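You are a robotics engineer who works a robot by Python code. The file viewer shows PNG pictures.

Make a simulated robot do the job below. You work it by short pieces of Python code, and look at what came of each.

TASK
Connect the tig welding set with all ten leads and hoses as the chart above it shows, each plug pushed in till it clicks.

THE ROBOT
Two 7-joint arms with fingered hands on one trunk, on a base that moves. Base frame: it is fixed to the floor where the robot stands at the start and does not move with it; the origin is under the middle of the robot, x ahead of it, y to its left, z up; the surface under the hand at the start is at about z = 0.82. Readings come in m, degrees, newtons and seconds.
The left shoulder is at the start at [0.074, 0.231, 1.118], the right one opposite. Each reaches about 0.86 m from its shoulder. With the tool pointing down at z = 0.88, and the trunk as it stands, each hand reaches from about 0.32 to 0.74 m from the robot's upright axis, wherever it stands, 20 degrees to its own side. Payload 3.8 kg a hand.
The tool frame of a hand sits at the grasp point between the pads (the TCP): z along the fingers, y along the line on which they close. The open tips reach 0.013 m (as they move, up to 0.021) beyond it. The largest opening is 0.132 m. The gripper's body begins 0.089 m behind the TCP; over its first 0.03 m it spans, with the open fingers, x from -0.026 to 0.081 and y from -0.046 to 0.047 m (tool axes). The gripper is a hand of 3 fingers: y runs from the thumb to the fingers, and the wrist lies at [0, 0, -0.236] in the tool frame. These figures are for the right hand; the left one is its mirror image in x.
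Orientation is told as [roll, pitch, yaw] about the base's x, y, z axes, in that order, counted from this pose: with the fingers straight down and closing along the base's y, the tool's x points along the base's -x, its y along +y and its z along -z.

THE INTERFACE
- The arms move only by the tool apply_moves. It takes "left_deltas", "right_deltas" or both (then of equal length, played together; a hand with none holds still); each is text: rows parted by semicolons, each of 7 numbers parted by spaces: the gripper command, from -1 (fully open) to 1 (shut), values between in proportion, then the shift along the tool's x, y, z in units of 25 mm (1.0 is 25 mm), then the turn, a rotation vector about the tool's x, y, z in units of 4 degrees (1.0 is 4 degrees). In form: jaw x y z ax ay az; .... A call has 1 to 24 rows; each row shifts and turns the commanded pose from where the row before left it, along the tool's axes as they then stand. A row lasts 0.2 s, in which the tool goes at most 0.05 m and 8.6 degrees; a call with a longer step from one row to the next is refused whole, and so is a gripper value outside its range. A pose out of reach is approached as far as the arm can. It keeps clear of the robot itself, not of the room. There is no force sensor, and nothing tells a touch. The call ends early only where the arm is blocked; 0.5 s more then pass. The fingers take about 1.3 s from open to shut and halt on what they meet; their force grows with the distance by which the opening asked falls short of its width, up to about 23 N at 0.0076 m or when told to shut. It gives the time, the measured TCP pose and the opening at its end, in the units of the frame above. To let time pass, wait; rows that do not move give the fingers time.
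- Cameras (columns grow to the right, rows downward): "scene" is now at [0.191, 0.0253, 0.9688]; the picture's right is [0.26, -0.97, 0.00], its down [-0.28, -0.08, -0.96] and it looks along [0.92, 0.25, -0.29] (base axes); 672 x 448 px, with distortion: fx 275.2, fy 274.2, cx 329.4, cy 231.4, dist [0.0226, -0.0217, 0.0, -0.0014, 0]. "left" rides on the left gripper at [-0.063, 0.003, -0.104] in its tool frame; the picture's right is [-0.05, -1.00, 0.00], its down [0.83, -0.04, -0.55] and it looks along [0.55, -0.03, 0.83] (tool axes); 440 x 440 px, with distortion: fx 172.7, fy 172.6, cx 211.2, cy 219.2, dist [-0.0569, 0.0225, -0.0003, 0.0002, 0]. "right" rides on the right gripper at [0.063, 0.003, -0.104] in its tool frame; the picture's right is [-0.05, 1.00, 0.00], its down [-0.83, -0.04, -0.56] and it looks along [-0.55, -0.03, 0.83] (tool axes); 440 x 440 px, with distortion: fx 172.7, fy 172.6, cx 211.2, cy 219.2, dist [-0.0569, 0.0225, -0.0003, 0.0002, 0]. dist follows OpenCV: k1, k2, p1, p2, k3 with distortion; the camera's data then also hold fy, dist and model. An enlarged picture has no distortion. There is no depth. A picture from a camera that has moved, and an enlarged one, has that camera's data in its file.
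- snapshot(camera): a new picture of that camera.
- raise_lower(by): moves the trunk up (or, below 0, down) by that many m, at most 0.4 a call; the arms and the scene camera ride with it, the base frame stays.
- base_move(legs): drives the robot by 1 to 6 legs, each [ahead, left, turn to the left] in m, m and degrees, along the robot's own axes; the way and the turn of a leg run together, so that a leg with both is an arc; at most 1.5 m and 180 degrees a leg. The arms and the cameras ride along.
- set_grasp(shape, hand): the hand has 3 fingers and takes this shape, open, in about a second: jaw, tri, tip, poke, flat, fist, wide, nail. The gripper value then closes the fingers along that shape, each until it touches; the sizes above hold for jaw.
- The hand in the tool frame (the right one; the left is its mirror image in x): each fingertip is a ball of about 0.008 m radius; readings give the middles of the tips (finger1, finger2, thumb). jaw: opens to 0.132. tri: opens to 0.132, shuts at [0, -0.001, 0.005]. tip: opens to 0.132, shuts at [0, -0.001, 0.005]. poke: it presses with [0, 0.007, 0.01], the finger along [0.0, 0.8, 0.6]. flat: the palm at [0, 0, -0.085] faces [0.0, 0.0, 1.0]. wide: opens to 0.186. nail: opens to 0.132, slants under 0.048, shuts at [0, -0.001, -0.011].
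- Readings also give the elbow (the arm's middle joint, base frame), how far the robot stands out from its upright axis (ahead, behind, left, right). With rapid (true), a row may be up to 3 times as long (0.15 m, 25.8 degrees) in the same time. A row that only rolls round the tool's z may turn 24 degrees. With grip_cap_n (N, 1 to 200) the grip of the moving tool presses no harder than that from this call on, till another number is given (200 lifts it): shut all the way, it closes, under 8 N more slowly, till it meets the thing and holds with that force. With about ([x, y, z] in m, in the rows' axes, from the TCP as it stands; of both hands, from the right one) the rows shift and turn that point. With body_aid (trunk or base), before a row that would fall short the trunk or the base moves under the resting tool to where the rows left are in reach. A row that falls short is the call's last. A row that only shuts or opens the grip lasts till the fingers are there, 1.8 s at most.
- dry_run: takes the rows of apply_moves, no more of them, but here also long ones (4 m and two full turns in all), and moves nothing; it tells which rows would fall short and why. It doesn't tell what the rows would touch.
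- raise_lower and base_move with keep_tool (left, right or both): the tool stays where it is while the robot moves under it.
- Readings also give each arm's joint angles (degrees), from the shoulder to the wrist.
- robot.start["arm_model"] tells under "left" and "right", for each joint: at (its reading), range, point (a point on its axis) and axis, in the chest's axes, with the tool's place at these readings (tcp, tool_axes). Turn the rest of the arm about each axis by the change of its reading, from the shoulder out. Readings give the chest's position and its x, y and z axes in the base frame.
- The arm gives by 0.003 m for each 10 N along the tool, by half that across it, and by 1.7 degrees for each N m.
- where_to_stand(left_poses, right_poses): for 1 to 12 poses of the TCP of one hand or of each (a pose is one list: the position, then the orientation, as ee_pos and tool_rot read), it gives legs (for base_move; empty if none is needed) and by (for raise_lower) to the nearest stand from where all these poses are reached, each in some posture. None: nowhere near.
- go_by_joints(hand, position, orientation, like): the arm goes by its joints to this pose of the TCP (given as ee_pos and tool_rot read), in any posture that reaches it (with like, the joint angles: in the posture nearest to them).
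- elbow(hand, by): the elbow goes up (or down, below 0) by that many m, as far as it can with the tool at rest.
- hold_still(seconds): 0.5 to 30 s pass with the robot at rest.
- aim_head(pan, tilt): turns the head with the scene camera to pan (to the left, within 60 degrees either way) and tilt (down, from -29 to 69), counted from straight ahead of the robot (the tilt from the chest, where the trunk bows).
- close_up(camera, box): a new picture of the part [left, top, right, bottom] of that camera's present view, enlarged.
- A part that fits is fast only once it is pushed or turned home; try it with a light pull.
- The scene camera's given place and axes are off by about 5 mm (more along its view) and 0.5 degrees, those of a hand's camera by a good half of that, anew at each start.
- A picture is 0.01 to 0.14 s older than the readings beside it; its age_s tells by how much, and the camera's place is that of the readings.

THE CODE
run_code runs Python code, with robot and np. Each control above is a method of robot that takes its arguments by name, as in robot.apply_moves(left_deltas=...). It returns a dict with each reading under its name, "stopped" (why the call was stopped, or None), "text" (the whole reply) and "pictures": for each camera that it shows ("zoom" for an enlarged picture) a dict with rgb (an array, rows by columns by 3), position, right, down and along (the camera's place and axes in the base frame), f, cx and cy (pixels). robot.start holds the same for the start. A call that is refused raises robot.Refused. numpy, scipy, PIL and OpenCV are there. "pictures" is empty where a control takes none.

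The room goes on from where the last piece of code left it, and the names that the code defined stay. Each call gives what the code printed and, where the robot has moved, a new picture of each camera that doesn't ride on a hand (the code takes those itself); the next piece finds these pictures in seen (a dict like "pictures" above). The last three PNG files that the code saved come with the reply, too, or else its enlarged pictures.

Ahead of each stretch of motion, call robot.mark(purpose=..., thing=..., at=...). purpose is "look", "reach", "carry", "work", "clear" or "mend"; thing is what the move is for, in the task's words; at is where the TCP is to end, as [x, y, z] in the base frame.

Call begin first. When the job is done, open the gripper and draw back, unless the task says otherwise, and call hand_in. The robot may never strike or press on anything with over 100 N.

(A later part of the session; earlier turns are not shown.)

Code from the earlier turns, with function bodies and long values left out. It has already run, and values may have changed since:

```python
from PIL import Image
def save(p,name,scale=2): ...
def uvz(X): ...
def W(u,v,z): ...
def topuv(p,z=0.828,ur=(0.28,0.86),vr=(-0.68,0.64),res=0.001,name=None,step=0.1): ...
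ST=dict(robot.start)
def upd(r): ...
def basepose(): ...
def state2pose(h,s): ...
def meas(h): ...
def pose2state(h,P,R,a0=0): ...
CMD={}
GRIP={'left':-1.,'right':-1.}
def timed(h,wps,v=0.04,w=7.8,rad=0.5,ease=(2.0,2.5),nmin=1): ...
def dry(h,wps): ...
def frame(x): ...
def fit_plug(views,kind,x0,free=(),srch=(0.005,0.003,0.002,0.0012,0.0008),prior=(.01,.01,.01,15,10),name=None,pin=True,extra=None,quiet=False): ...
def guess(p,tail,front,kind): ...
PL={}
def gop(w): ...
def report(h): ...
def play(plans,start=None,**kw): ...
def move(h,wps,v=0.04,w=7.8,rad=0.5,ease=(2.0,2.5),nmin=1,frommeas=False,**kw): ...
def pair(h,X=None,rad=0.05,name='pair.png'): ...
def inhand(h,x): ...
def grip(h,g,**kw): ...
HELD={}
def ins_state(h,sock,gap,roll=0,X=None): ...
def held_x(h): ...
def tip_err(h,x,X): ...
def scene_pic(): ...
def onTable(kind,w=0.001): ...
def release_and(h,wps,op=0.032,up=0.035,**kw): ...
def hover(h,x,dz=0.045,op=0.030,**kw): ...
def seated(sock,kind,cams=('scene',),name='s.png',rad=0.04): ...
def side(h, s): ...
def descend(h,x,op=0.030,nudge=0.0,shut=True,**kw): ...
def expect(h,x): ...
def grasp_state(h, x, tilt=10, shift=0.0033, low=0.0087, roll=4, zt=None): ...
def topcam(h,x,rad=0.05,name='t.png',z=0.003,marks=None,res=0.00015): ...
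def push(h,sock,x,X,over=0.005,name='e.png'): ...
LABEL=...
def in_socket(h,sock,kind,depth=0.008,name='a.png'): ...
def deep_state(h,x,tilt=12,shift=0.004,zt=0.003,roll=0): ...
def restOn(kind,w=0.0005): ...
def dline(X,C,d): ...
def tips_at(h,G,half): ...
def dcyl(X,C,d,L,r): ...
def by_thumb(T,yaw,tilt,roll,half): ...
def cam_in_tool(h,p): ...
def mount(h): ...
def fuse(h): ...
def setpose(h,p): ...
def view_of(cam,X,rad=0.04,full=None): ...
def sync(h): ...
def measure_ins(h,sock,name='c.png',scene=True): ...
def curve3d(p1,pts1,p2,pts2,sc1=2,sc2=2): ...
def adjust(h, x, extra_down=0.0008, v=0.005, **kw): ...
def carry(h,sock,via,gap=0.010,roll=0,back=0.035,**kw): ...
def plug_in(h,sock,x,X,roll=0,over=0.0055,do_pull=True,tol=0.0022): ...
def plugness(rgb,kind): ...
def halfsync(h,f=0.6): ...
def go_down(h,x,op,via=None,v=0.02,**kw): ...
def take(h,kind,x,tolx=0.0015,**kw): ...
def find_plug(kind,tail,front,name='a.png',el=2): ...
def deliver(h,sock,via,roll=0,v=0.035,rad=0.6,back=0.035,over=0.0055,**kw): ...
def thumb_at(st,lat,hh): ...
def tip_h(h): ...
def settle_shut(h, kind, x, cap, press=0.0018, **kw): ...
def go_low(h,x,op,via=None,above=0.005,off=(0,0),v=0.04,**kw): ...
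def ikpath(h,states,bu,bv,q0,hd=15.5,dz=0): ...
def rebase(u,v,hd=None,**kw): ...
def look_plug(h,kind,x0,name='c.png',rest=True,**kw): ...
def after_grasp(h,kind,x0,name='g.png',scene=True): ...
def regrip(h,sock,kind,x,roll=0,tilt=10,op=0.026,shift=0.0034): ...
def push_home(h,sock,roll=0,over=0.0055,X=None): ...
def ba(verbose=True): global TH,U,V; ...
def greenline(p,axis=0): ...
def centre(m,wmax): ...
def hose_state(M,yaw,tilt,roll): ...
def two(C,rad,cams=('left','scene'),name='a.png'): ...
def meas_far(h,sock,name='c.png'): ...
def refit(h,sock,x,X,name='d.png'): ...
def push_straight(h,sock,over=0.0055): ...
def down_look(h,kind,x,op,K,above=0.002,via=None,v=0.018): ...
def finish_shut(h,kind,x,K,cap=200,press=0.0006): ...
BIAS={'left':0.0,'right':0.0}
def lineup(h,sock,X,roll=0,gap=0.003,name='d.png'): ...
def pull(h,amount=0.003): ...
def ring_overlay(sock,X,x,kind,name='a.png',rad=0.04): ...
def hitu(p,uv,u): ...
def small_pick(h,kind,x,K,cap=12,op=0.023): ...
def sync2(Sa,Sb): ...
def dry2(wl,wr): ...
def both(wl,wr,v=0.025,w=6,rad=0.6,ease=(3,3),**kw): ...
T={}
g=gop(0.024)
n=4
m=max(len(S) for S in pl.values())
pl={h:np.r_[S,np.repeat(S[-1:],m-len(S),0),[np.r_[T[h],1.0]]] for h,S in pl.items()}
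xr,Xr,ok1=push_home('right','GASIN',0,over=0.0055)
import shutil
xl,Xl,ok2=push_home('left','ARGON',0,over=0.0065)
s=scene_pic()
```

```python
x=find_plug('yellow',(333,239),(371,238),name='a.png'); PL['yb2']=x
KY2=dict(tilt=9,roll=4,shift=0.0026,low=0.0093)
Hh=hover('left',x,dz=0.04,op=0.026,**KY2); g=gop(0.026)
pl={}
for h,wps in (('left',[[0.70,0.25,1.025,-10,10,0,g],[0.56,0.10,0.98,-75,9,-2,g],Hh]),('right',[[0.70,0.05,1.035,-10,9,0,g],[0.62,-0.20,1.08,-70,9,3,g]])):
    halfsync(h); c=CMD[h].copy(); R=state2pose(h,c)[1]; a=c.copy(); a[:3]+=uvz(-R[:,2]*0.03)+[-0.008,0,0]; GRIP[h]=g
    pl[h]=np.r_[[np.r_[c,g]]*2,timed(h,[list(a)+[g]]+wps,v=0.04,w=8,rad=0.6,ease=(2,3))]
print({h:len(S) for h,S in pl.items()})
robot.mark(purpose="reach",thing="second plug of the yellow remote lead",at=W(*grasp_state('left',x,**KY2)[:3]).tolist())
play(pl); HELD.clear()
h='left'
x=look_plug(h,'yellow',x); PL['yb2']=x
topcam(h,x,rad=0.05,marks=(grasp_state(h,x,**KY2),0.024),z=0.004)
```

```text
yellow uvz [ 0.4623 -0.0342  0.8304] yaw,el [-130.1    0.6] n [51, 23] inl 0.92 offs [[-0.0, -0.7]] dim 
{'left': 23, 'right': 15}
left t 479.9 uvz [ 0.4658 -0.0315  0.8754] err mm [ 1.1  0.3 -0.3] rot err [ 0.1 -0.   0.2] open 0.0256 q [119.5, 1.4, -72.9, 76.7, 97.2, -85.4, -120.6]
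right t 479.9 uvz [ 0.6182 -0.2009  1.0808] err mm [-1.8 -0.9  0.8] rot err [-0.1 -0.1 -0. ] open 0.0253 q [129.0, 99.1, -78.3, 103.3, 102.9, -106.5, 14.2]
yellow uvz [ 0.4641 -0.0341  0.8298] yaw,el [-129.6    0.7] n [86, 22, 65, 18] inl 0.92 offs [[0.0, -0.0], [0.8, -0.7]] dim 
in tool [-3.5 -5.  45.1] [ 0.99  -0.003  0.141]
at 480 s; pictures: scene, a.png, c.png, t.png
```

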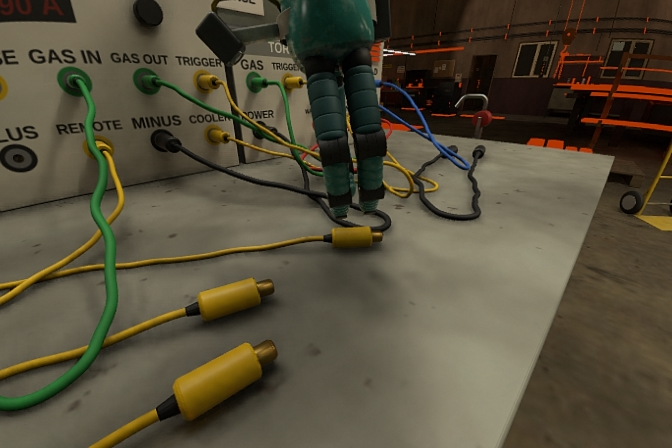

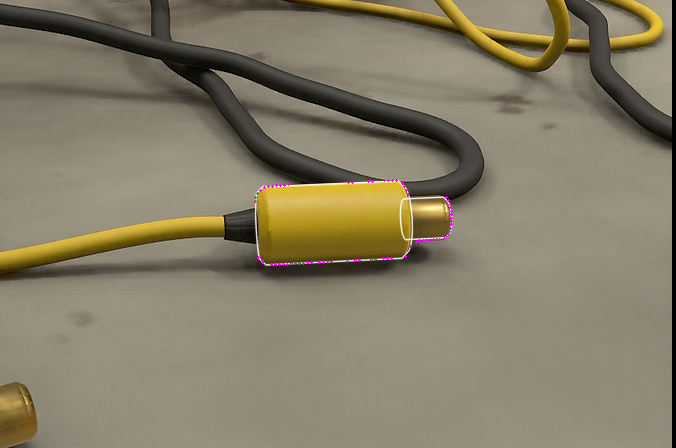

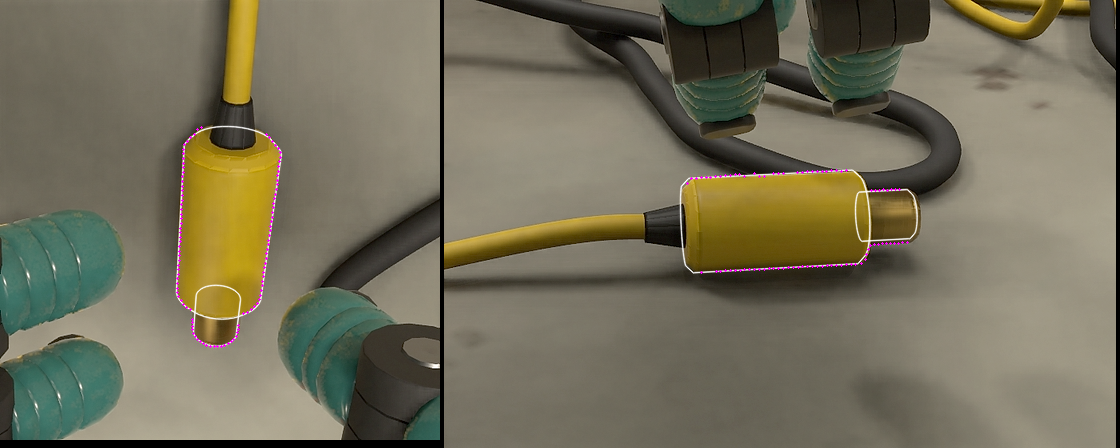

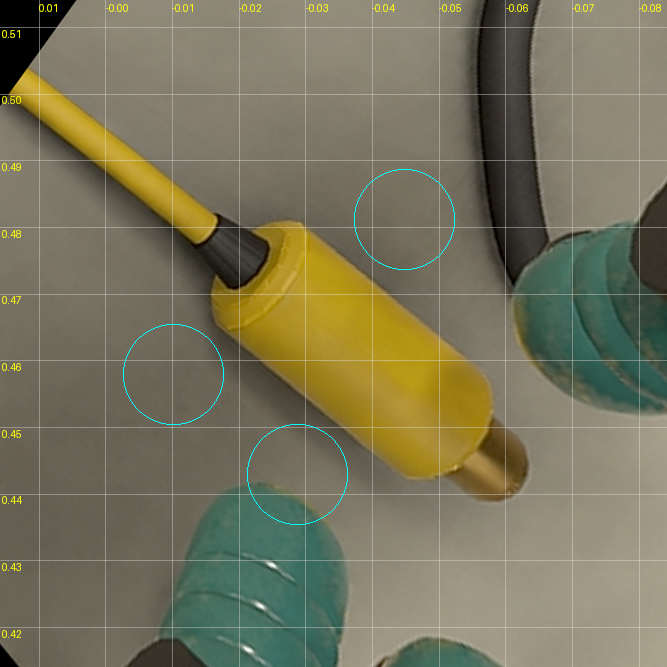

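```python
x=down_look('left','yellow',x,0.025,KY2,above=0.0015)
print(x)
```

```text
left t 481.2 uvz [ 0.4664 -0.0332  0.8375] err mm [-0.2 -1.4  0.3] rot err [ 0.  -0.1 -0.2] open 0.0256 q [115.9, 0.2, -75.6, 75.8, 94.1, -82.8, -121.3]
yellow uvz [ 0.4635 -0.0354  0.8301] yaw,el [-130.     0.6] n [84, 18, 16, 18] inl 0.91 offs [[0.0, -0.0], [0.3, -0.2]] dim 
in tool [ 2.5 -0.6  7.8] [0.99  0.003 0.144]
tips [0.0114 0.0149 0.012 ]
[   0.4635   -0.0354    0.8301 -129.9702    0.6035]
at 481 s; pictures: scene, c.png
```

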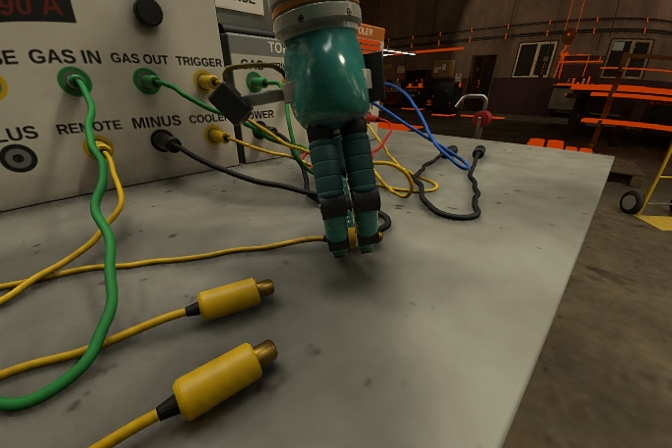

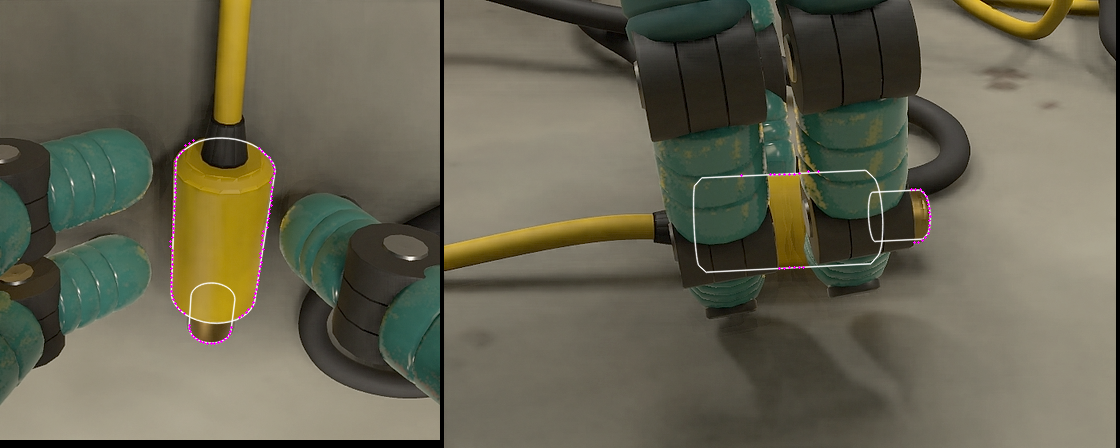

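```python
x,ok=finish_shut('left','yellow',x,KY2,cap=200,press=0.001)
print(x,ok,ST['left_opening'])
```

```text
to go [ 0.2 -0.5 -1.8] [-0.1  0.1 -0.1]
left t 483.1 uvz [ 0.4659 -0.0332  0.8361] err mm [-0.8 -1.   1.8] rot err [-0.4  0.   0.1] open 0.0161 q [115.5, 0.3, -75.6, 75.7, 93.8, -82.3, -121.6]
[[-0.0116, 0.0143, 0.0059], [0.0125, 0.0129, 0.0048], [-0.0006, -0.0156, 0.0031]]
yellow uvz [ 0.4641 -0.036   0.829 ] yaw,el [-128.9    1.9] n [62, 18, 5, 16] inl 0.9 offs [[-0.0, -0.0], [-0.0, -0.5]] dim 
in hand [ 2.4 -1.1  7.3] [ 0.991 -0.013  0.13 ]
tips [0.0085 0.0134 0.011 ]
[   0.4641   -0.036     0.829  -128.9057    1.8841] True 0.0161
at 483 s; pictures: scene, g.png
```

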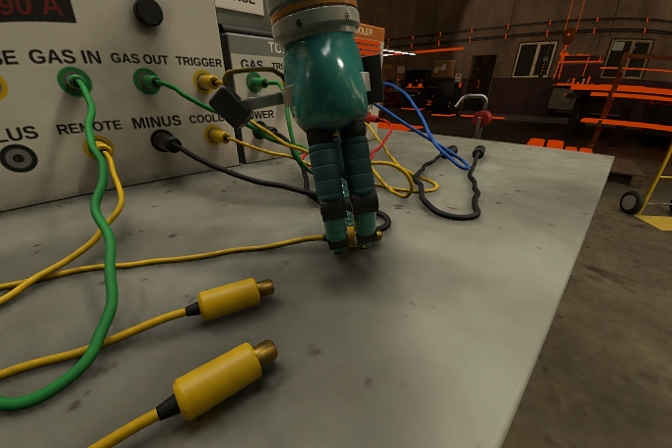

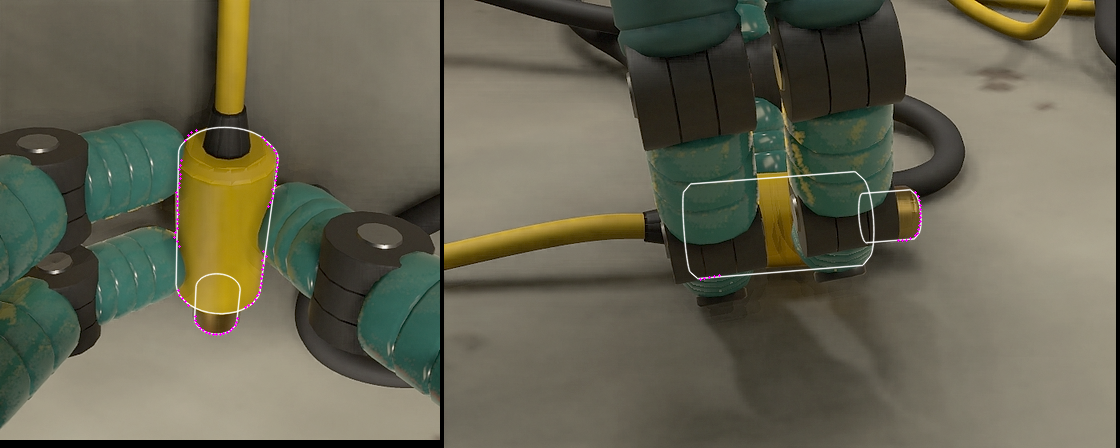

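```python
c=CMD['left'].copy()
via=[list(c+[0,0.003,0.04,0,0,0]),[0.47,0.05,0.98,-115,9,-2],[0.50,0.25,1.04,-70,9,0],[0.58,0.47,1.02,-15,9,0],[0.66,0.49,0.95,0,9,0]]
I=ins_state('left','LEAD',0.010,0); print(I)
print(dry('left',via+[I+[-0.035,0,0.004,0,0,0],I]))
```

```text
[ 0.7664  0.4642  0.8875 -0.7514  7.476   0.    ]
every row is in reach
left fingertips at the last pose, as now bent (base frame): [[0.6, 0.642, 0.881], [0.623, 0.649, 0.884], [0.604, 0.674, 0.885]]
None
at 483 s; pictures: scene
```

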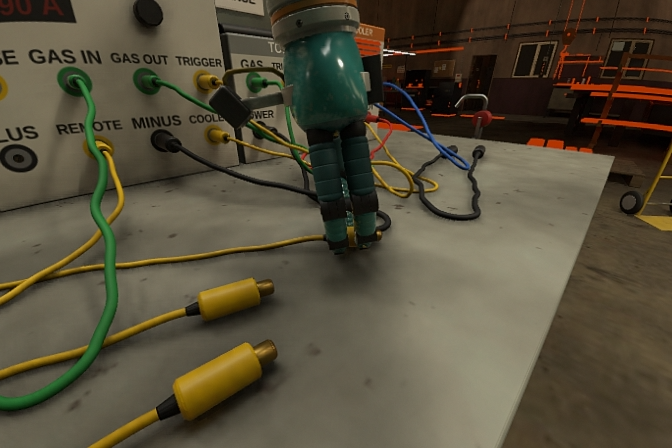

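```python
robot.mark(purpose="carry",thing="yellow plug to %s"%LABEL['LEAD'],at=W(*ins_state('left','LEAD',0,0)[:3]).tolist())
upd(robot.aim_head(pan=12,tilt=16))
carry('left','LEAD',via,roll=0,v=0.032,rad=0.6,back=0.035)
print(ST['left_fingertips'],ST['left_opening'])
x,X=measure_ins('left','LEAD'); print(tip_err('left',x,X))
```

```text
left t 491.6 uvz [0.7669 0.4624 0.8858] err mm [ 0.5 -1.7 -1.7] rot err [ 0.2 -0.1 -0.1] open 0.0138 q [103.5, 65.0, -71.0, 82.9, 88.6, -84.3, -50.2]
[[-0.0116, 0.0143, 0.0059], [0.0125, 0.0129, 0.0048], [-0.0004, -0.0161, 0.0038]] 0.0138
yellow uvz [0.7707 0.4628 0.8792] yaw,el [ 0.5 -3.2] n [59, 13, 39, 0] inl 0.88 offs [[0.0, -0.0], [0.3, -0.5]] dim 
ring (np.float64(16.93), 60) vs model [-0.9 -1.   0.7] | tip-socket mm [-8.1 -1.1 -3.6] in hand [ 2.4 -0.7  7.1] [ 0.982 -0.022  0.187]
[-0.0081 -0.0011 -0.0036]
at 492 s; pictures: scene, c.png
```

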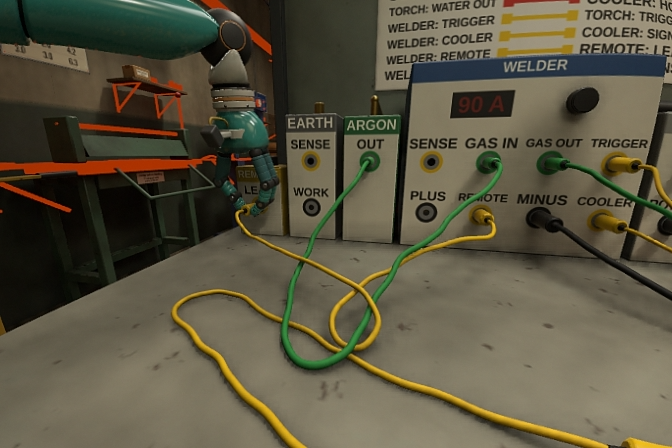

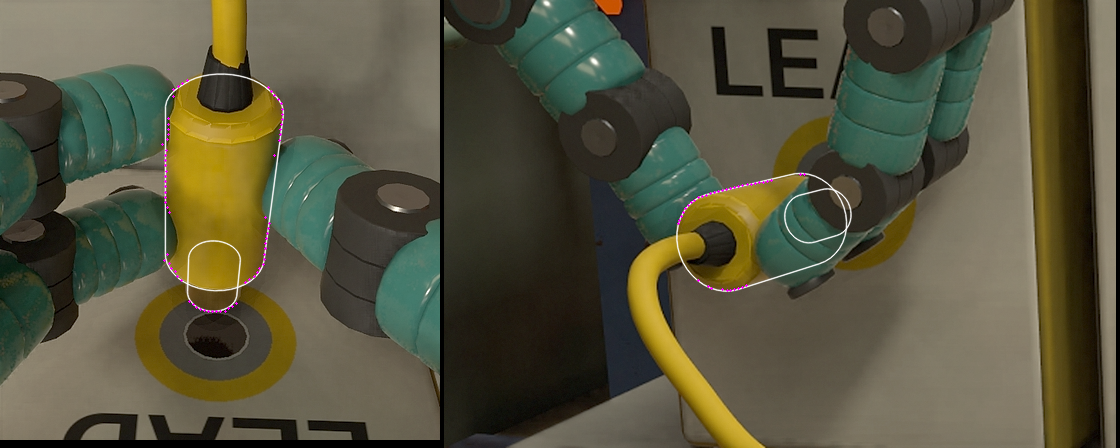

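```python
x,X,ok=plug_in('left','LEAD',x,X,roll=0); print(ok)
```

```text
left t 492.7 uvz [0.7702 0.4635 0.8875] err mm [-0.8 -2.1 -1.8] rot err [-0.1 -0.  -0.1] open 0.0138 q [102.7, 66.6, -70.3, 85.3, 86.9, -81.7, -49.6]
yellow uvz [0.7743 0.4652 0.8811] yaw,el [ 0.3 -0.2] n [54, 17, 29, 0] inl 0.83 offs [[0.0, -0.0], [0.9, -0.8]] dim 
ring (np.float64(17.08), 44) vs model [-0.5 -0.3 -1.3] | tip-socket mm [-4.9  0.4  1.8] in hand [ 2.4 -0.7  6.9] [ 0.982 -0.026  0.188]
left t 494.6 uvz [0.7881 0.4637 0.8868] err mm [-3.9 -1.4 -0.7] rot err [-0.   0.5 -0. ] open 0.0144 q [103.2, 63.5, -70.4, 79.4, 86.8, -82.3, -52.5]
[[-0.0128, 0.0156, 0.0048], [0.0125, 0.0129, 0.0048], [-0.0002, -0.0154, 0.0037]]
yellow uvz [0.7913 0.464  0.8797] yaw,el [1.4 0.6] n [60, 0, 36, 0] inl 0.86 offs [[0.0, -0.0], [0.1, -0.8]] dim 
ring None vs model [0. 0. 0.] | tip-socket mm [11.5 -0.5 -0.6] in hand [ 2.  -0.6  6.6] [ 0.985 -0.046  0.167]
left t 495.5 uvz [0.7879 0.464  0.8856] err mm [ 2.7 -1.1 -1.9] rot err [-0.1 -0.1 -0.1] open 0.0144 q [102.9, 64.2, -70.2, 80.9, 86.4, -81.8, -51.7]
hand came back mm 0.3
yellow uvz [0.7911 0.4649 0.8795] yaw,el [1.4 0.8] n [56, 0, 29, 0] inl 0.87 offs [[0.0, -0.0], [0.8, -0.9]] dim 
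ring None vs model [0. 0. 0.] | tip-socket mm [11.4  0.4 -0.7] in hand [ 2.3 -0.6  6.4] [ 0.984 -0.045  0.172]
True
at 495 s; pictures: scene, d.png, e.png, f.png
```

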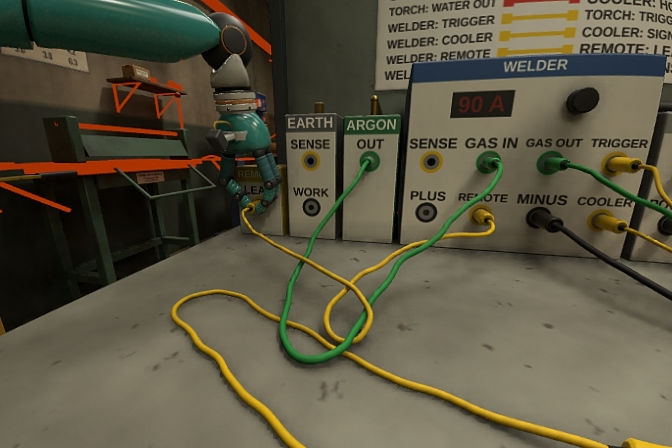

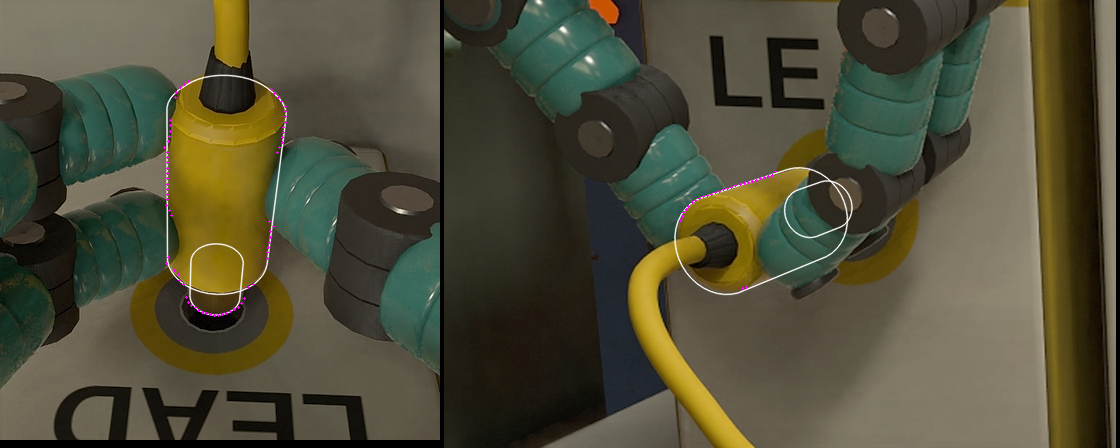

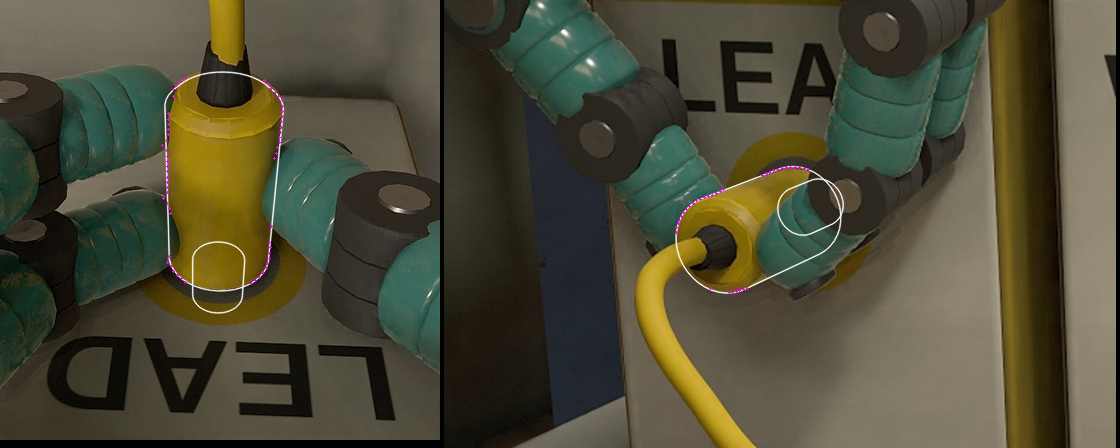

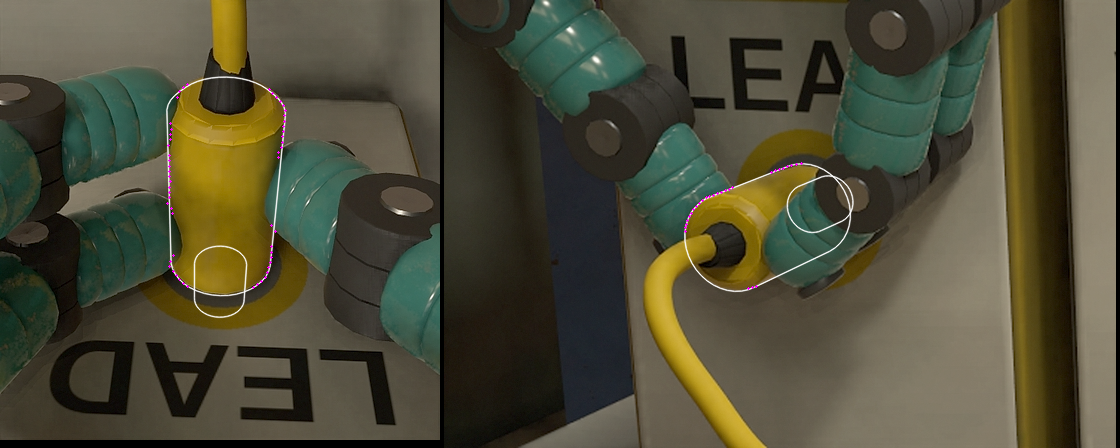

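```python
robot.mark(purpose="clear",thing="yellow plug in %s"%LABEL['LEAD'],at=W(0.60,0.36,1.04).tolist())
release_and('left',[[0.72,0.45,0.99,-8,9,-2,gop(0.03)],[0.60,0.36,1.04,-60,9,-4,gop(0.03)]],op=0.03,v=0.04)
seated('LEAD','yellow')
robot.mark(purpose="reach",thing="black lead for PLUS and WORK",at=W(0.5175,-0.509,0.90).tolist())
rebase(0.14,-0.29)
upd(robot.aim_head(pan=-25,tilt=30))
print(basepose(),CMD)
s=scene_pic(); save(s,'a.png',2); topuv(s,z=0.826,ur=(0.30,0.82),vr=(-0.72,0.0),res=0.0007,name='b.png')
```

```text
left t 499.2 uvz [0.6001 0.3586 1.0388] err mm [ 0.1 -1.4 -1.2] rot err [ 0.1 -0.1 -0.2] open 0.0298 q [113.7, 72.5, -57.1, 111.0, 112.2, -96.5, -81.4]
LEAD gap mm -1.3 ring 49
base [ 0.1433 -0.2862  0.    ] 16.4
(array([ 0.2176, -0.2349,  0.    ]), 16.4) {'right': array([  0.6039,  -0.6922,   1.0807, -70.5904,   9.2202,   3.0247]), 'left': array([  0.5909,  -0.1333,   1.0389, -60.6163,   9.0215,  -3.9532])}
at 506 s; pictures: scene, s.png, a.png, b.png
```

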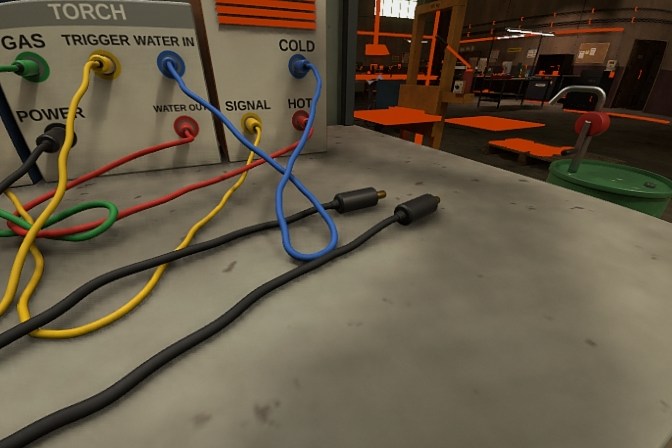

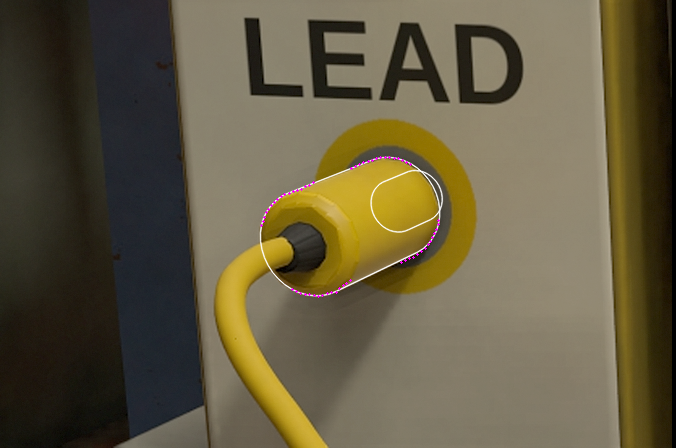

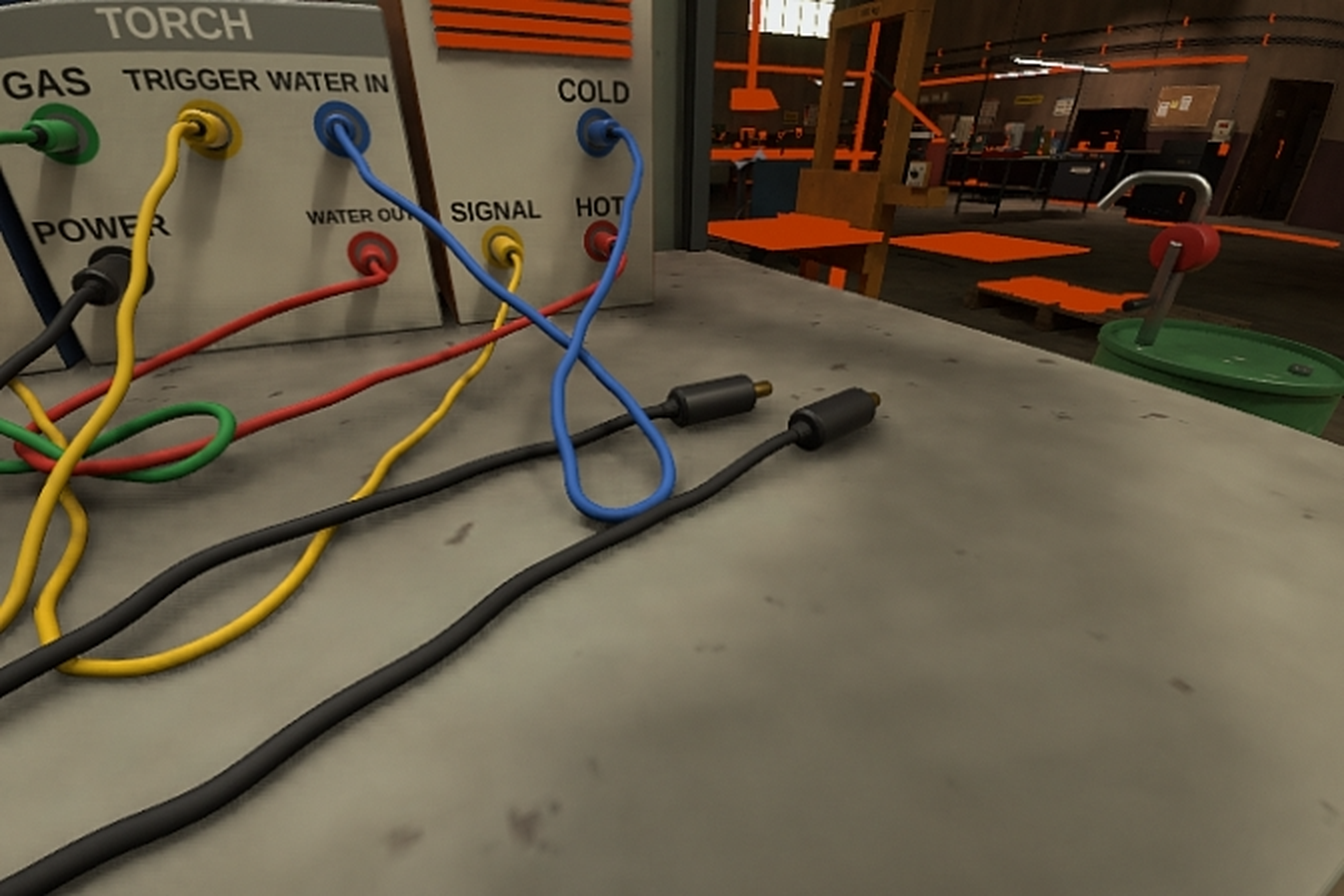

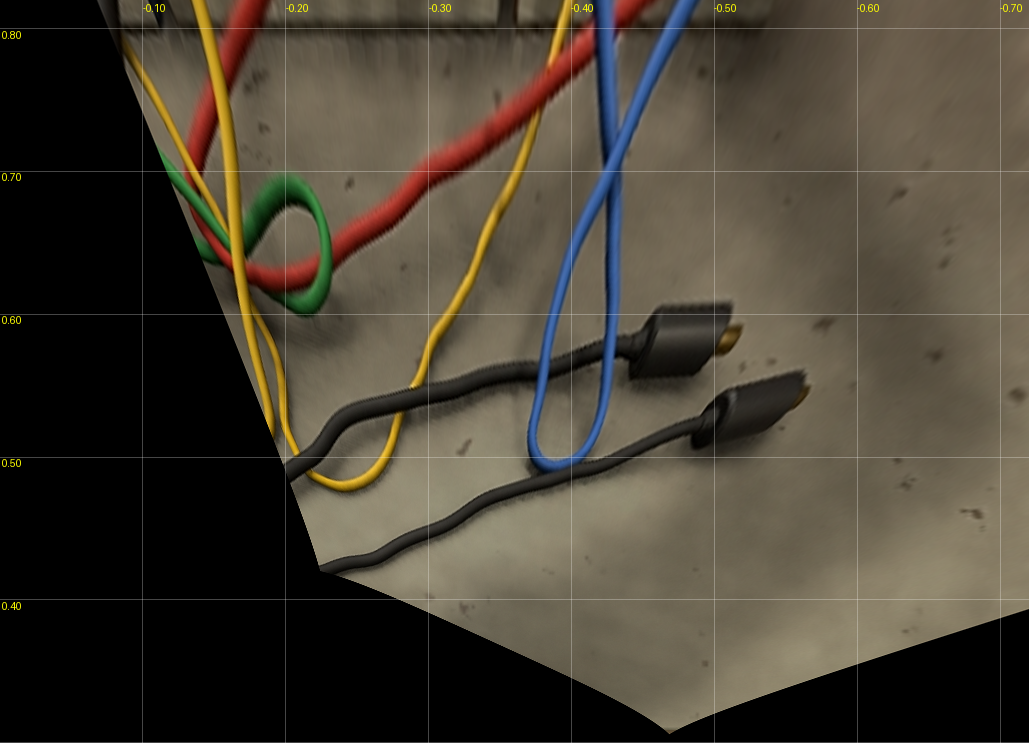

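```python
xf=find_plug('black',(336,204),(377,196),name='a.png'); xn=find_plug('black',(400,216),(436,202),name='b.png')
PL['kf'],PL['kn']=xf,xn
pl=fuse('left'); save(pl,'c.png',2)
Image.fromarray(np.hstack([np.array(Image.open(n).convert('RGB').resize((672,448))) for n in ('a.png','b.png')])).save('b.png')
topuv(pl,z=0.826,ur=(0.30,0.82),vr=(-0.6,0.1),res=0.0007,name='d.png')
```

```text
black uvz [ 0.5648 -0.4651  0.8315] yaw,el [-86.4  -0.7] n [34, 8] inl 0.86 offs [[-0.0, -0.8]] dim 
black uvz [ 0.5179 -0.5082  0.8312] yaw,el [-76.    0.3] n [43, 6] inl 0.61 offs [[-0.1, -0.0]] dim
at 506 s; pictures: c.png, b.png, d.png
```

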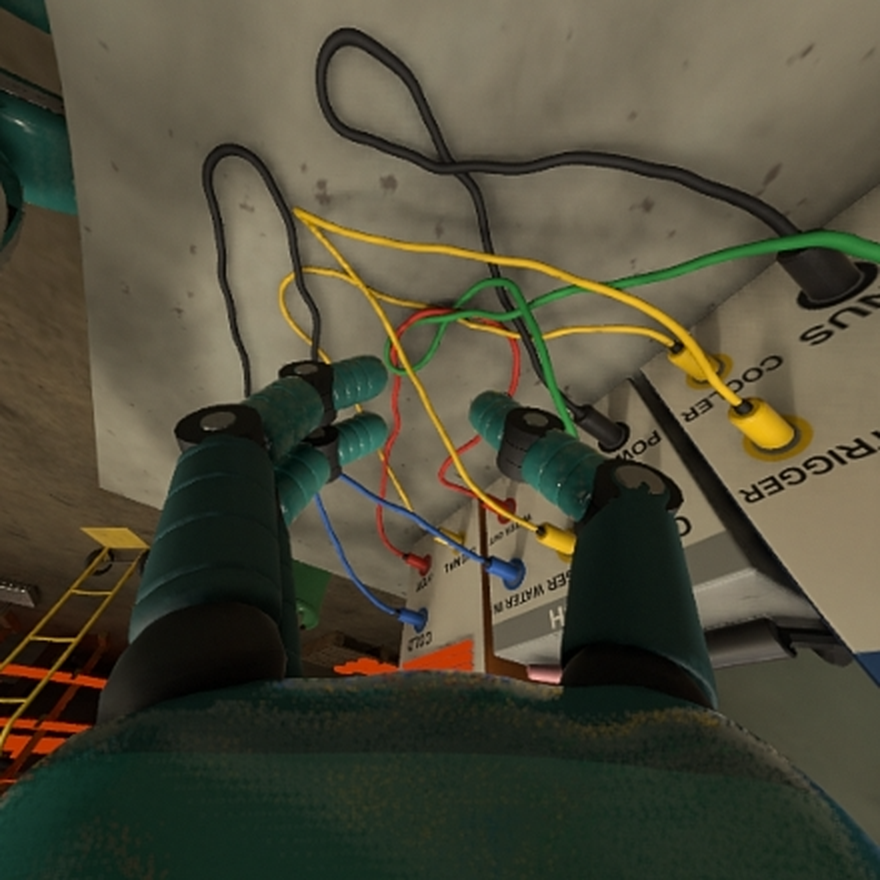

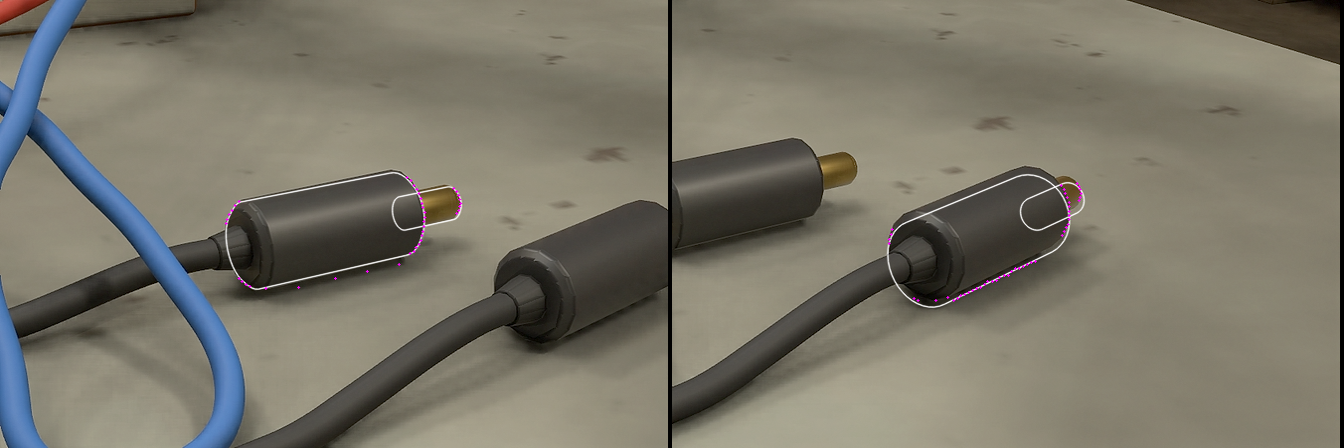

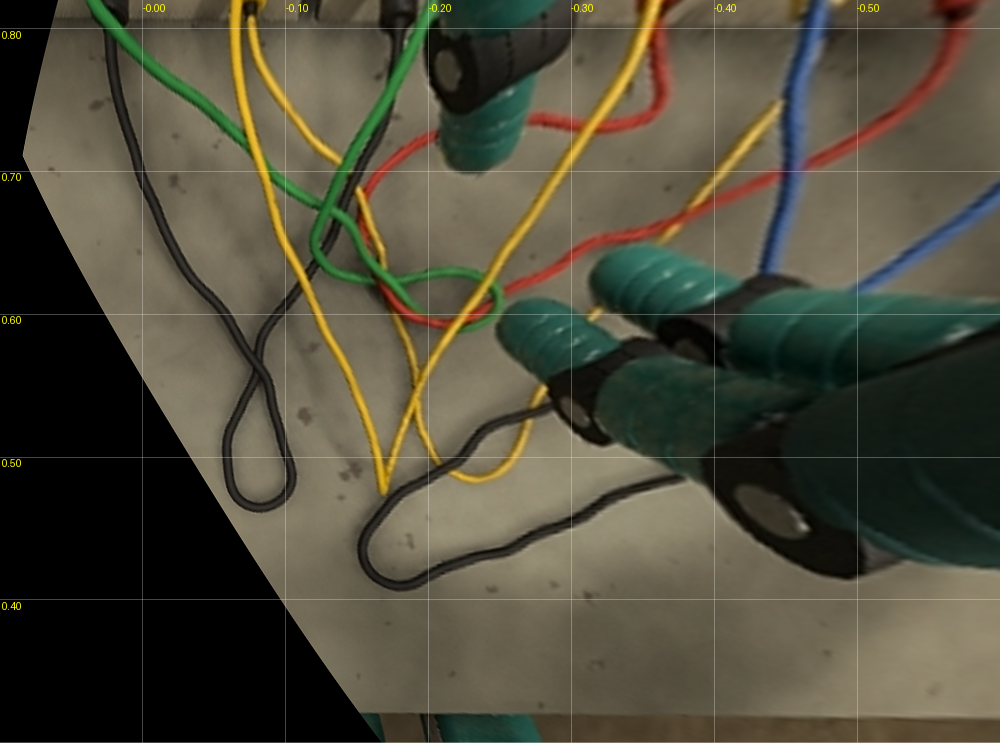

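```python
KB=dict(tilt=9,roll=4,shift=0.0045,low=0.0093)
xn=np.array([0.5179,-0.5082,0.8312,-74.5,0.3])
hv=hover('right',xn,0.042,0.028,**KB)
wr=[[0.53,-0.55,0.96,-74,9,4,gop(0.028)],hv]
wl=[[0.58,-0.19,1.02,-72,9,-4,gop(0.028)],[0.57,-0.25,1.00,-85,9,-4,gop(0.028)]]
dry2(wl,wr)
robot.mark(purpose="reach",thing="black plug",at=W(*grasp_state('right',xn,**KB)[:3]).tolist())
both(wl,wr,v=0.035)
fuse('right'); xn=look_plug('right','black',xn,prior=(.005,.005,.002,8,3))
topcam('right',xn,0.06,marks=(grasp_state('right',xn,**KB),0.028),z=0.0105)
```

```text
every row is in reach
left fingertips at the last pose, as now bent (base frame): [[0.592, -0.079, 0.994], [0.6, -0.101, 0.998], [0.64, -0.073, 0.994]]
right fingertips at the last pose, as now bent (base frame): [[0.649, -0.319, 0.873], [0.661, -0.34, 0.877], [0.619, -0.352, 0.873]]
left t 508.6 uvz [ 0.5705 -0.2496  0.9993] err mm [ 0.5  0.4 -0.7] rot err [ 0.1  0.1 -0.1] open 0.0287 q [115.1, 52.9, -60.4, 108.0, 107.8, -94.0, -91.3]
right t 508.6 uvz [ 0.5163 -0.5021  0.8768] err mm [ 0.1  1.1 -0.9] rot err [-0.1  0.   0.2] open 0.027 q [118.2, 79.8, -90.8, 140.3, 88.3, -82.1, 71.0]
black uvz [ 0.5196 -0.5097  0.8317] yaw,el [-75.4  -0.9] n [84, 22, 50, 8] inl 0.91 offs [[-0.0, 0.0], [-0.1, -0.6]] dim 
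in tool [-0.4 -1.1 45.6] [-0.985 -0.02   0.172]
at 509 s; pictures: scene, c.png, t.png
```

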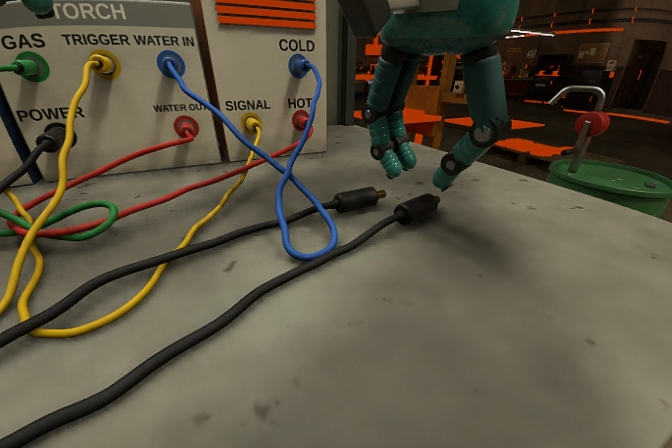

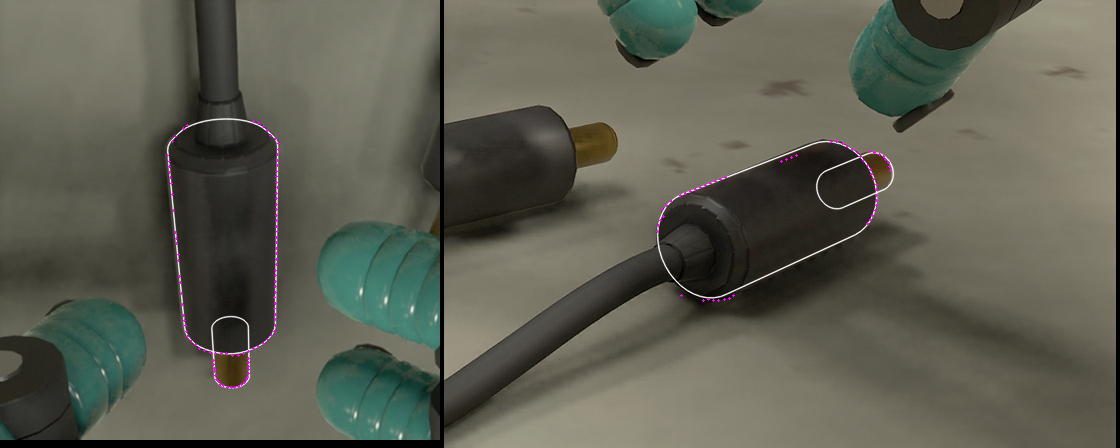

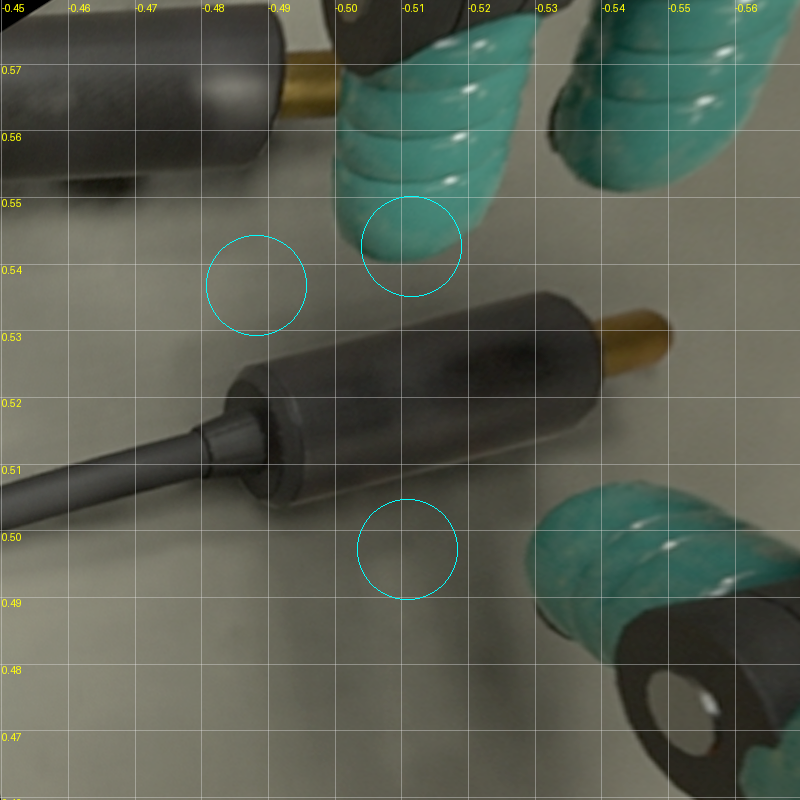

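```python
xn=down_look('right','black',xn,0.028,KB,above=0.0015)
xn,ok=finish_shut('right','black',xn,KB,cap=200,press=0.001)
print(xn,ok,ST['right_opening'])
```

```text
right t 509.9 uvz [ 0.5175 -0.504   0.8389] err mm [-0.5  0.7  1.3] rot err [-0.3 -0.   0. ] open 0.027 q [112.8, 77.4, -93.1, 139.4, 81.2, -79.8, 73.9]
black uvz [ 0.5197 -0.5103  0.832 ] yaw,el [-75.3  -0.5] n [55, 17, 39, 3] inl 0.94 offs [[-0.0, 0.0], [-0.6, -0.5]] dim 
in tool [-5.5 -0.   7.4] [-0.985 -0.001  0.17 ]
tips [0.0119 0.0151 0.0126]
to go [ 0.4 -1.3 -1.9] [ 0.  -0.3  0.1]
right t 511.5 uvz [ 0.5196 -0.5069  0.8362] err mm [ 1.2 -0.9  1.5] rot err [-0.1 -0.1  0.1] open 0.0178 q [112.3, 78.2, -93.2, 139.4, 80.6, -79.1, 73.2]
[[0.0125, 0.0158, 0.0055], [-0.0115, 0.0149, 0.0049], [0.0005, -0.0181, 0.0041]]
black uvz [ 0.5191 -0.5101  0.8318] yaw,el [-75.8  -0.3] n [62, 17, 40, 0] inl 0.87 offs [[-0.0, -0.0], [-0.5, -0.6]] dim 
in hand [-3.  -1.   4.9] [-0.988 -0.007  0.157]
tips [0.0095 0.0137 0.0102]
[  0.5191  -0.5101   0.8318 -75.7953  -0.3099] True 0.0178
at 511 s; pictures: scene, c.png, g.png
```

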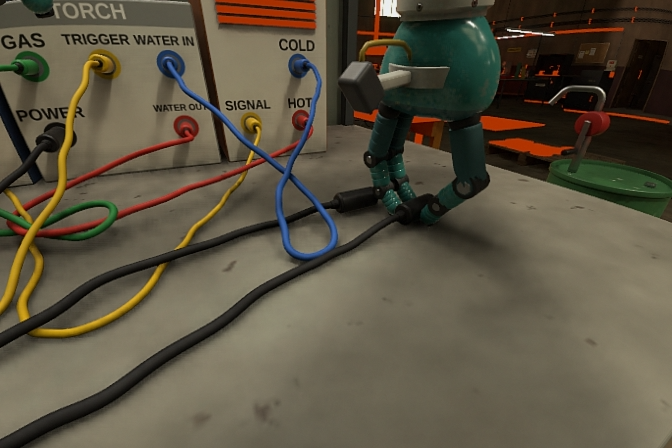

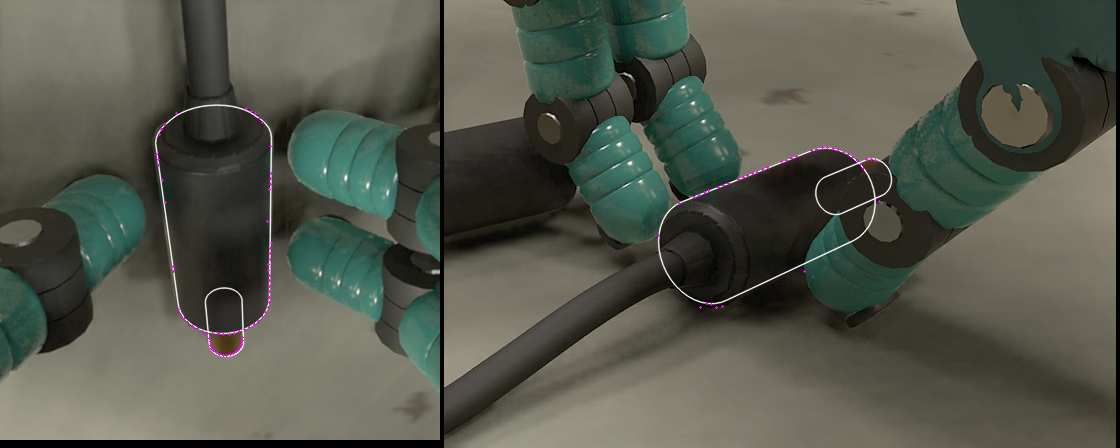

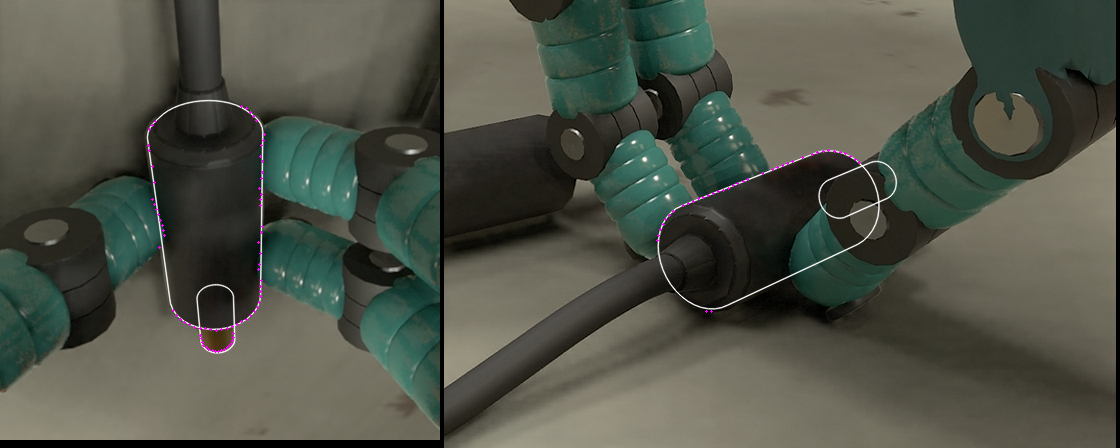

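```python
c=CMD['right'].copy()
xf=np.array([0.5660,-0.4665,0.8312,-86,0])
wr=[list(c+[0,-0.004,0.03,0,0,0]),[0.495,-0.635,0.885,-70,9,4]]
hv=hover('left',xf,0.055,0.028,**KB)
wl=[[hv[0],hv[1]+0.03,0.97,-86,9,-4,gop(0.028)],hv]
dry2(wl,wr)
robot.mark(purpose="reach",thing="second black plug",at=W(*grasp_state('left',xf,**KB)[:3]).tolist())
both(wl,wr,v=0.025)
print(ST['right_fingertips'])
pl=fuse('left'); save(pl,'a.png',2)
xf=look_plug('left','black',xf,prior=(.008,.008,.002,10,3))
```

```text
every row is in reach
left fingertips at the last pose, as now bent (base frame): [[0.647, -0.283, 0.886], [0.656, -0.304, 0.889], [0.694, -0.278, 0.885]]
right fingertips at the last pose, as now bent (base frame): [[0.659, -0.452, 0.878], [0.672, -0.472, 0.882], [0.639, -0.482, 0.878]]
left t 514.7 uvz [ 0.5672 -0.461   0.8901] err mm [ 1.2  0.2 -0.6] rot err [ 0.1 -0.3 -0.1] open 0.0287 q [117.2, 16.3, -71.9, 79.7, 94.1, -83.6, -87.9]
right t 514.7 uvz [ 0.4948 -0.6354  0.8838] err mm [-0.2 -0.4 -1.2] rot err [ 0.2 -0.2 -0. ] open 0.0178 q [111.7, 111.0, -89.8, 143.2, 87.5, -77.7, 38.3]
[[0.0119, 0.0152, 0.0046], [-0.0115, 0.0149, 0.0049], [-0.0001, -0.0175, 0.0028]]
black uvz [ 0.5643 -0.4692  0.8313] yaw,el [-85.7  -0.3] n [6, 0, 1, 0] inl 0.57 offs [[-0.0, 0.0], [-0.0, -0.1]] dim 
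in tool [-1.  -0.6 60. ] [ 0.987 -0.006  0.16 ]
at 515 s; pictures: scene, a.png, c.png
```

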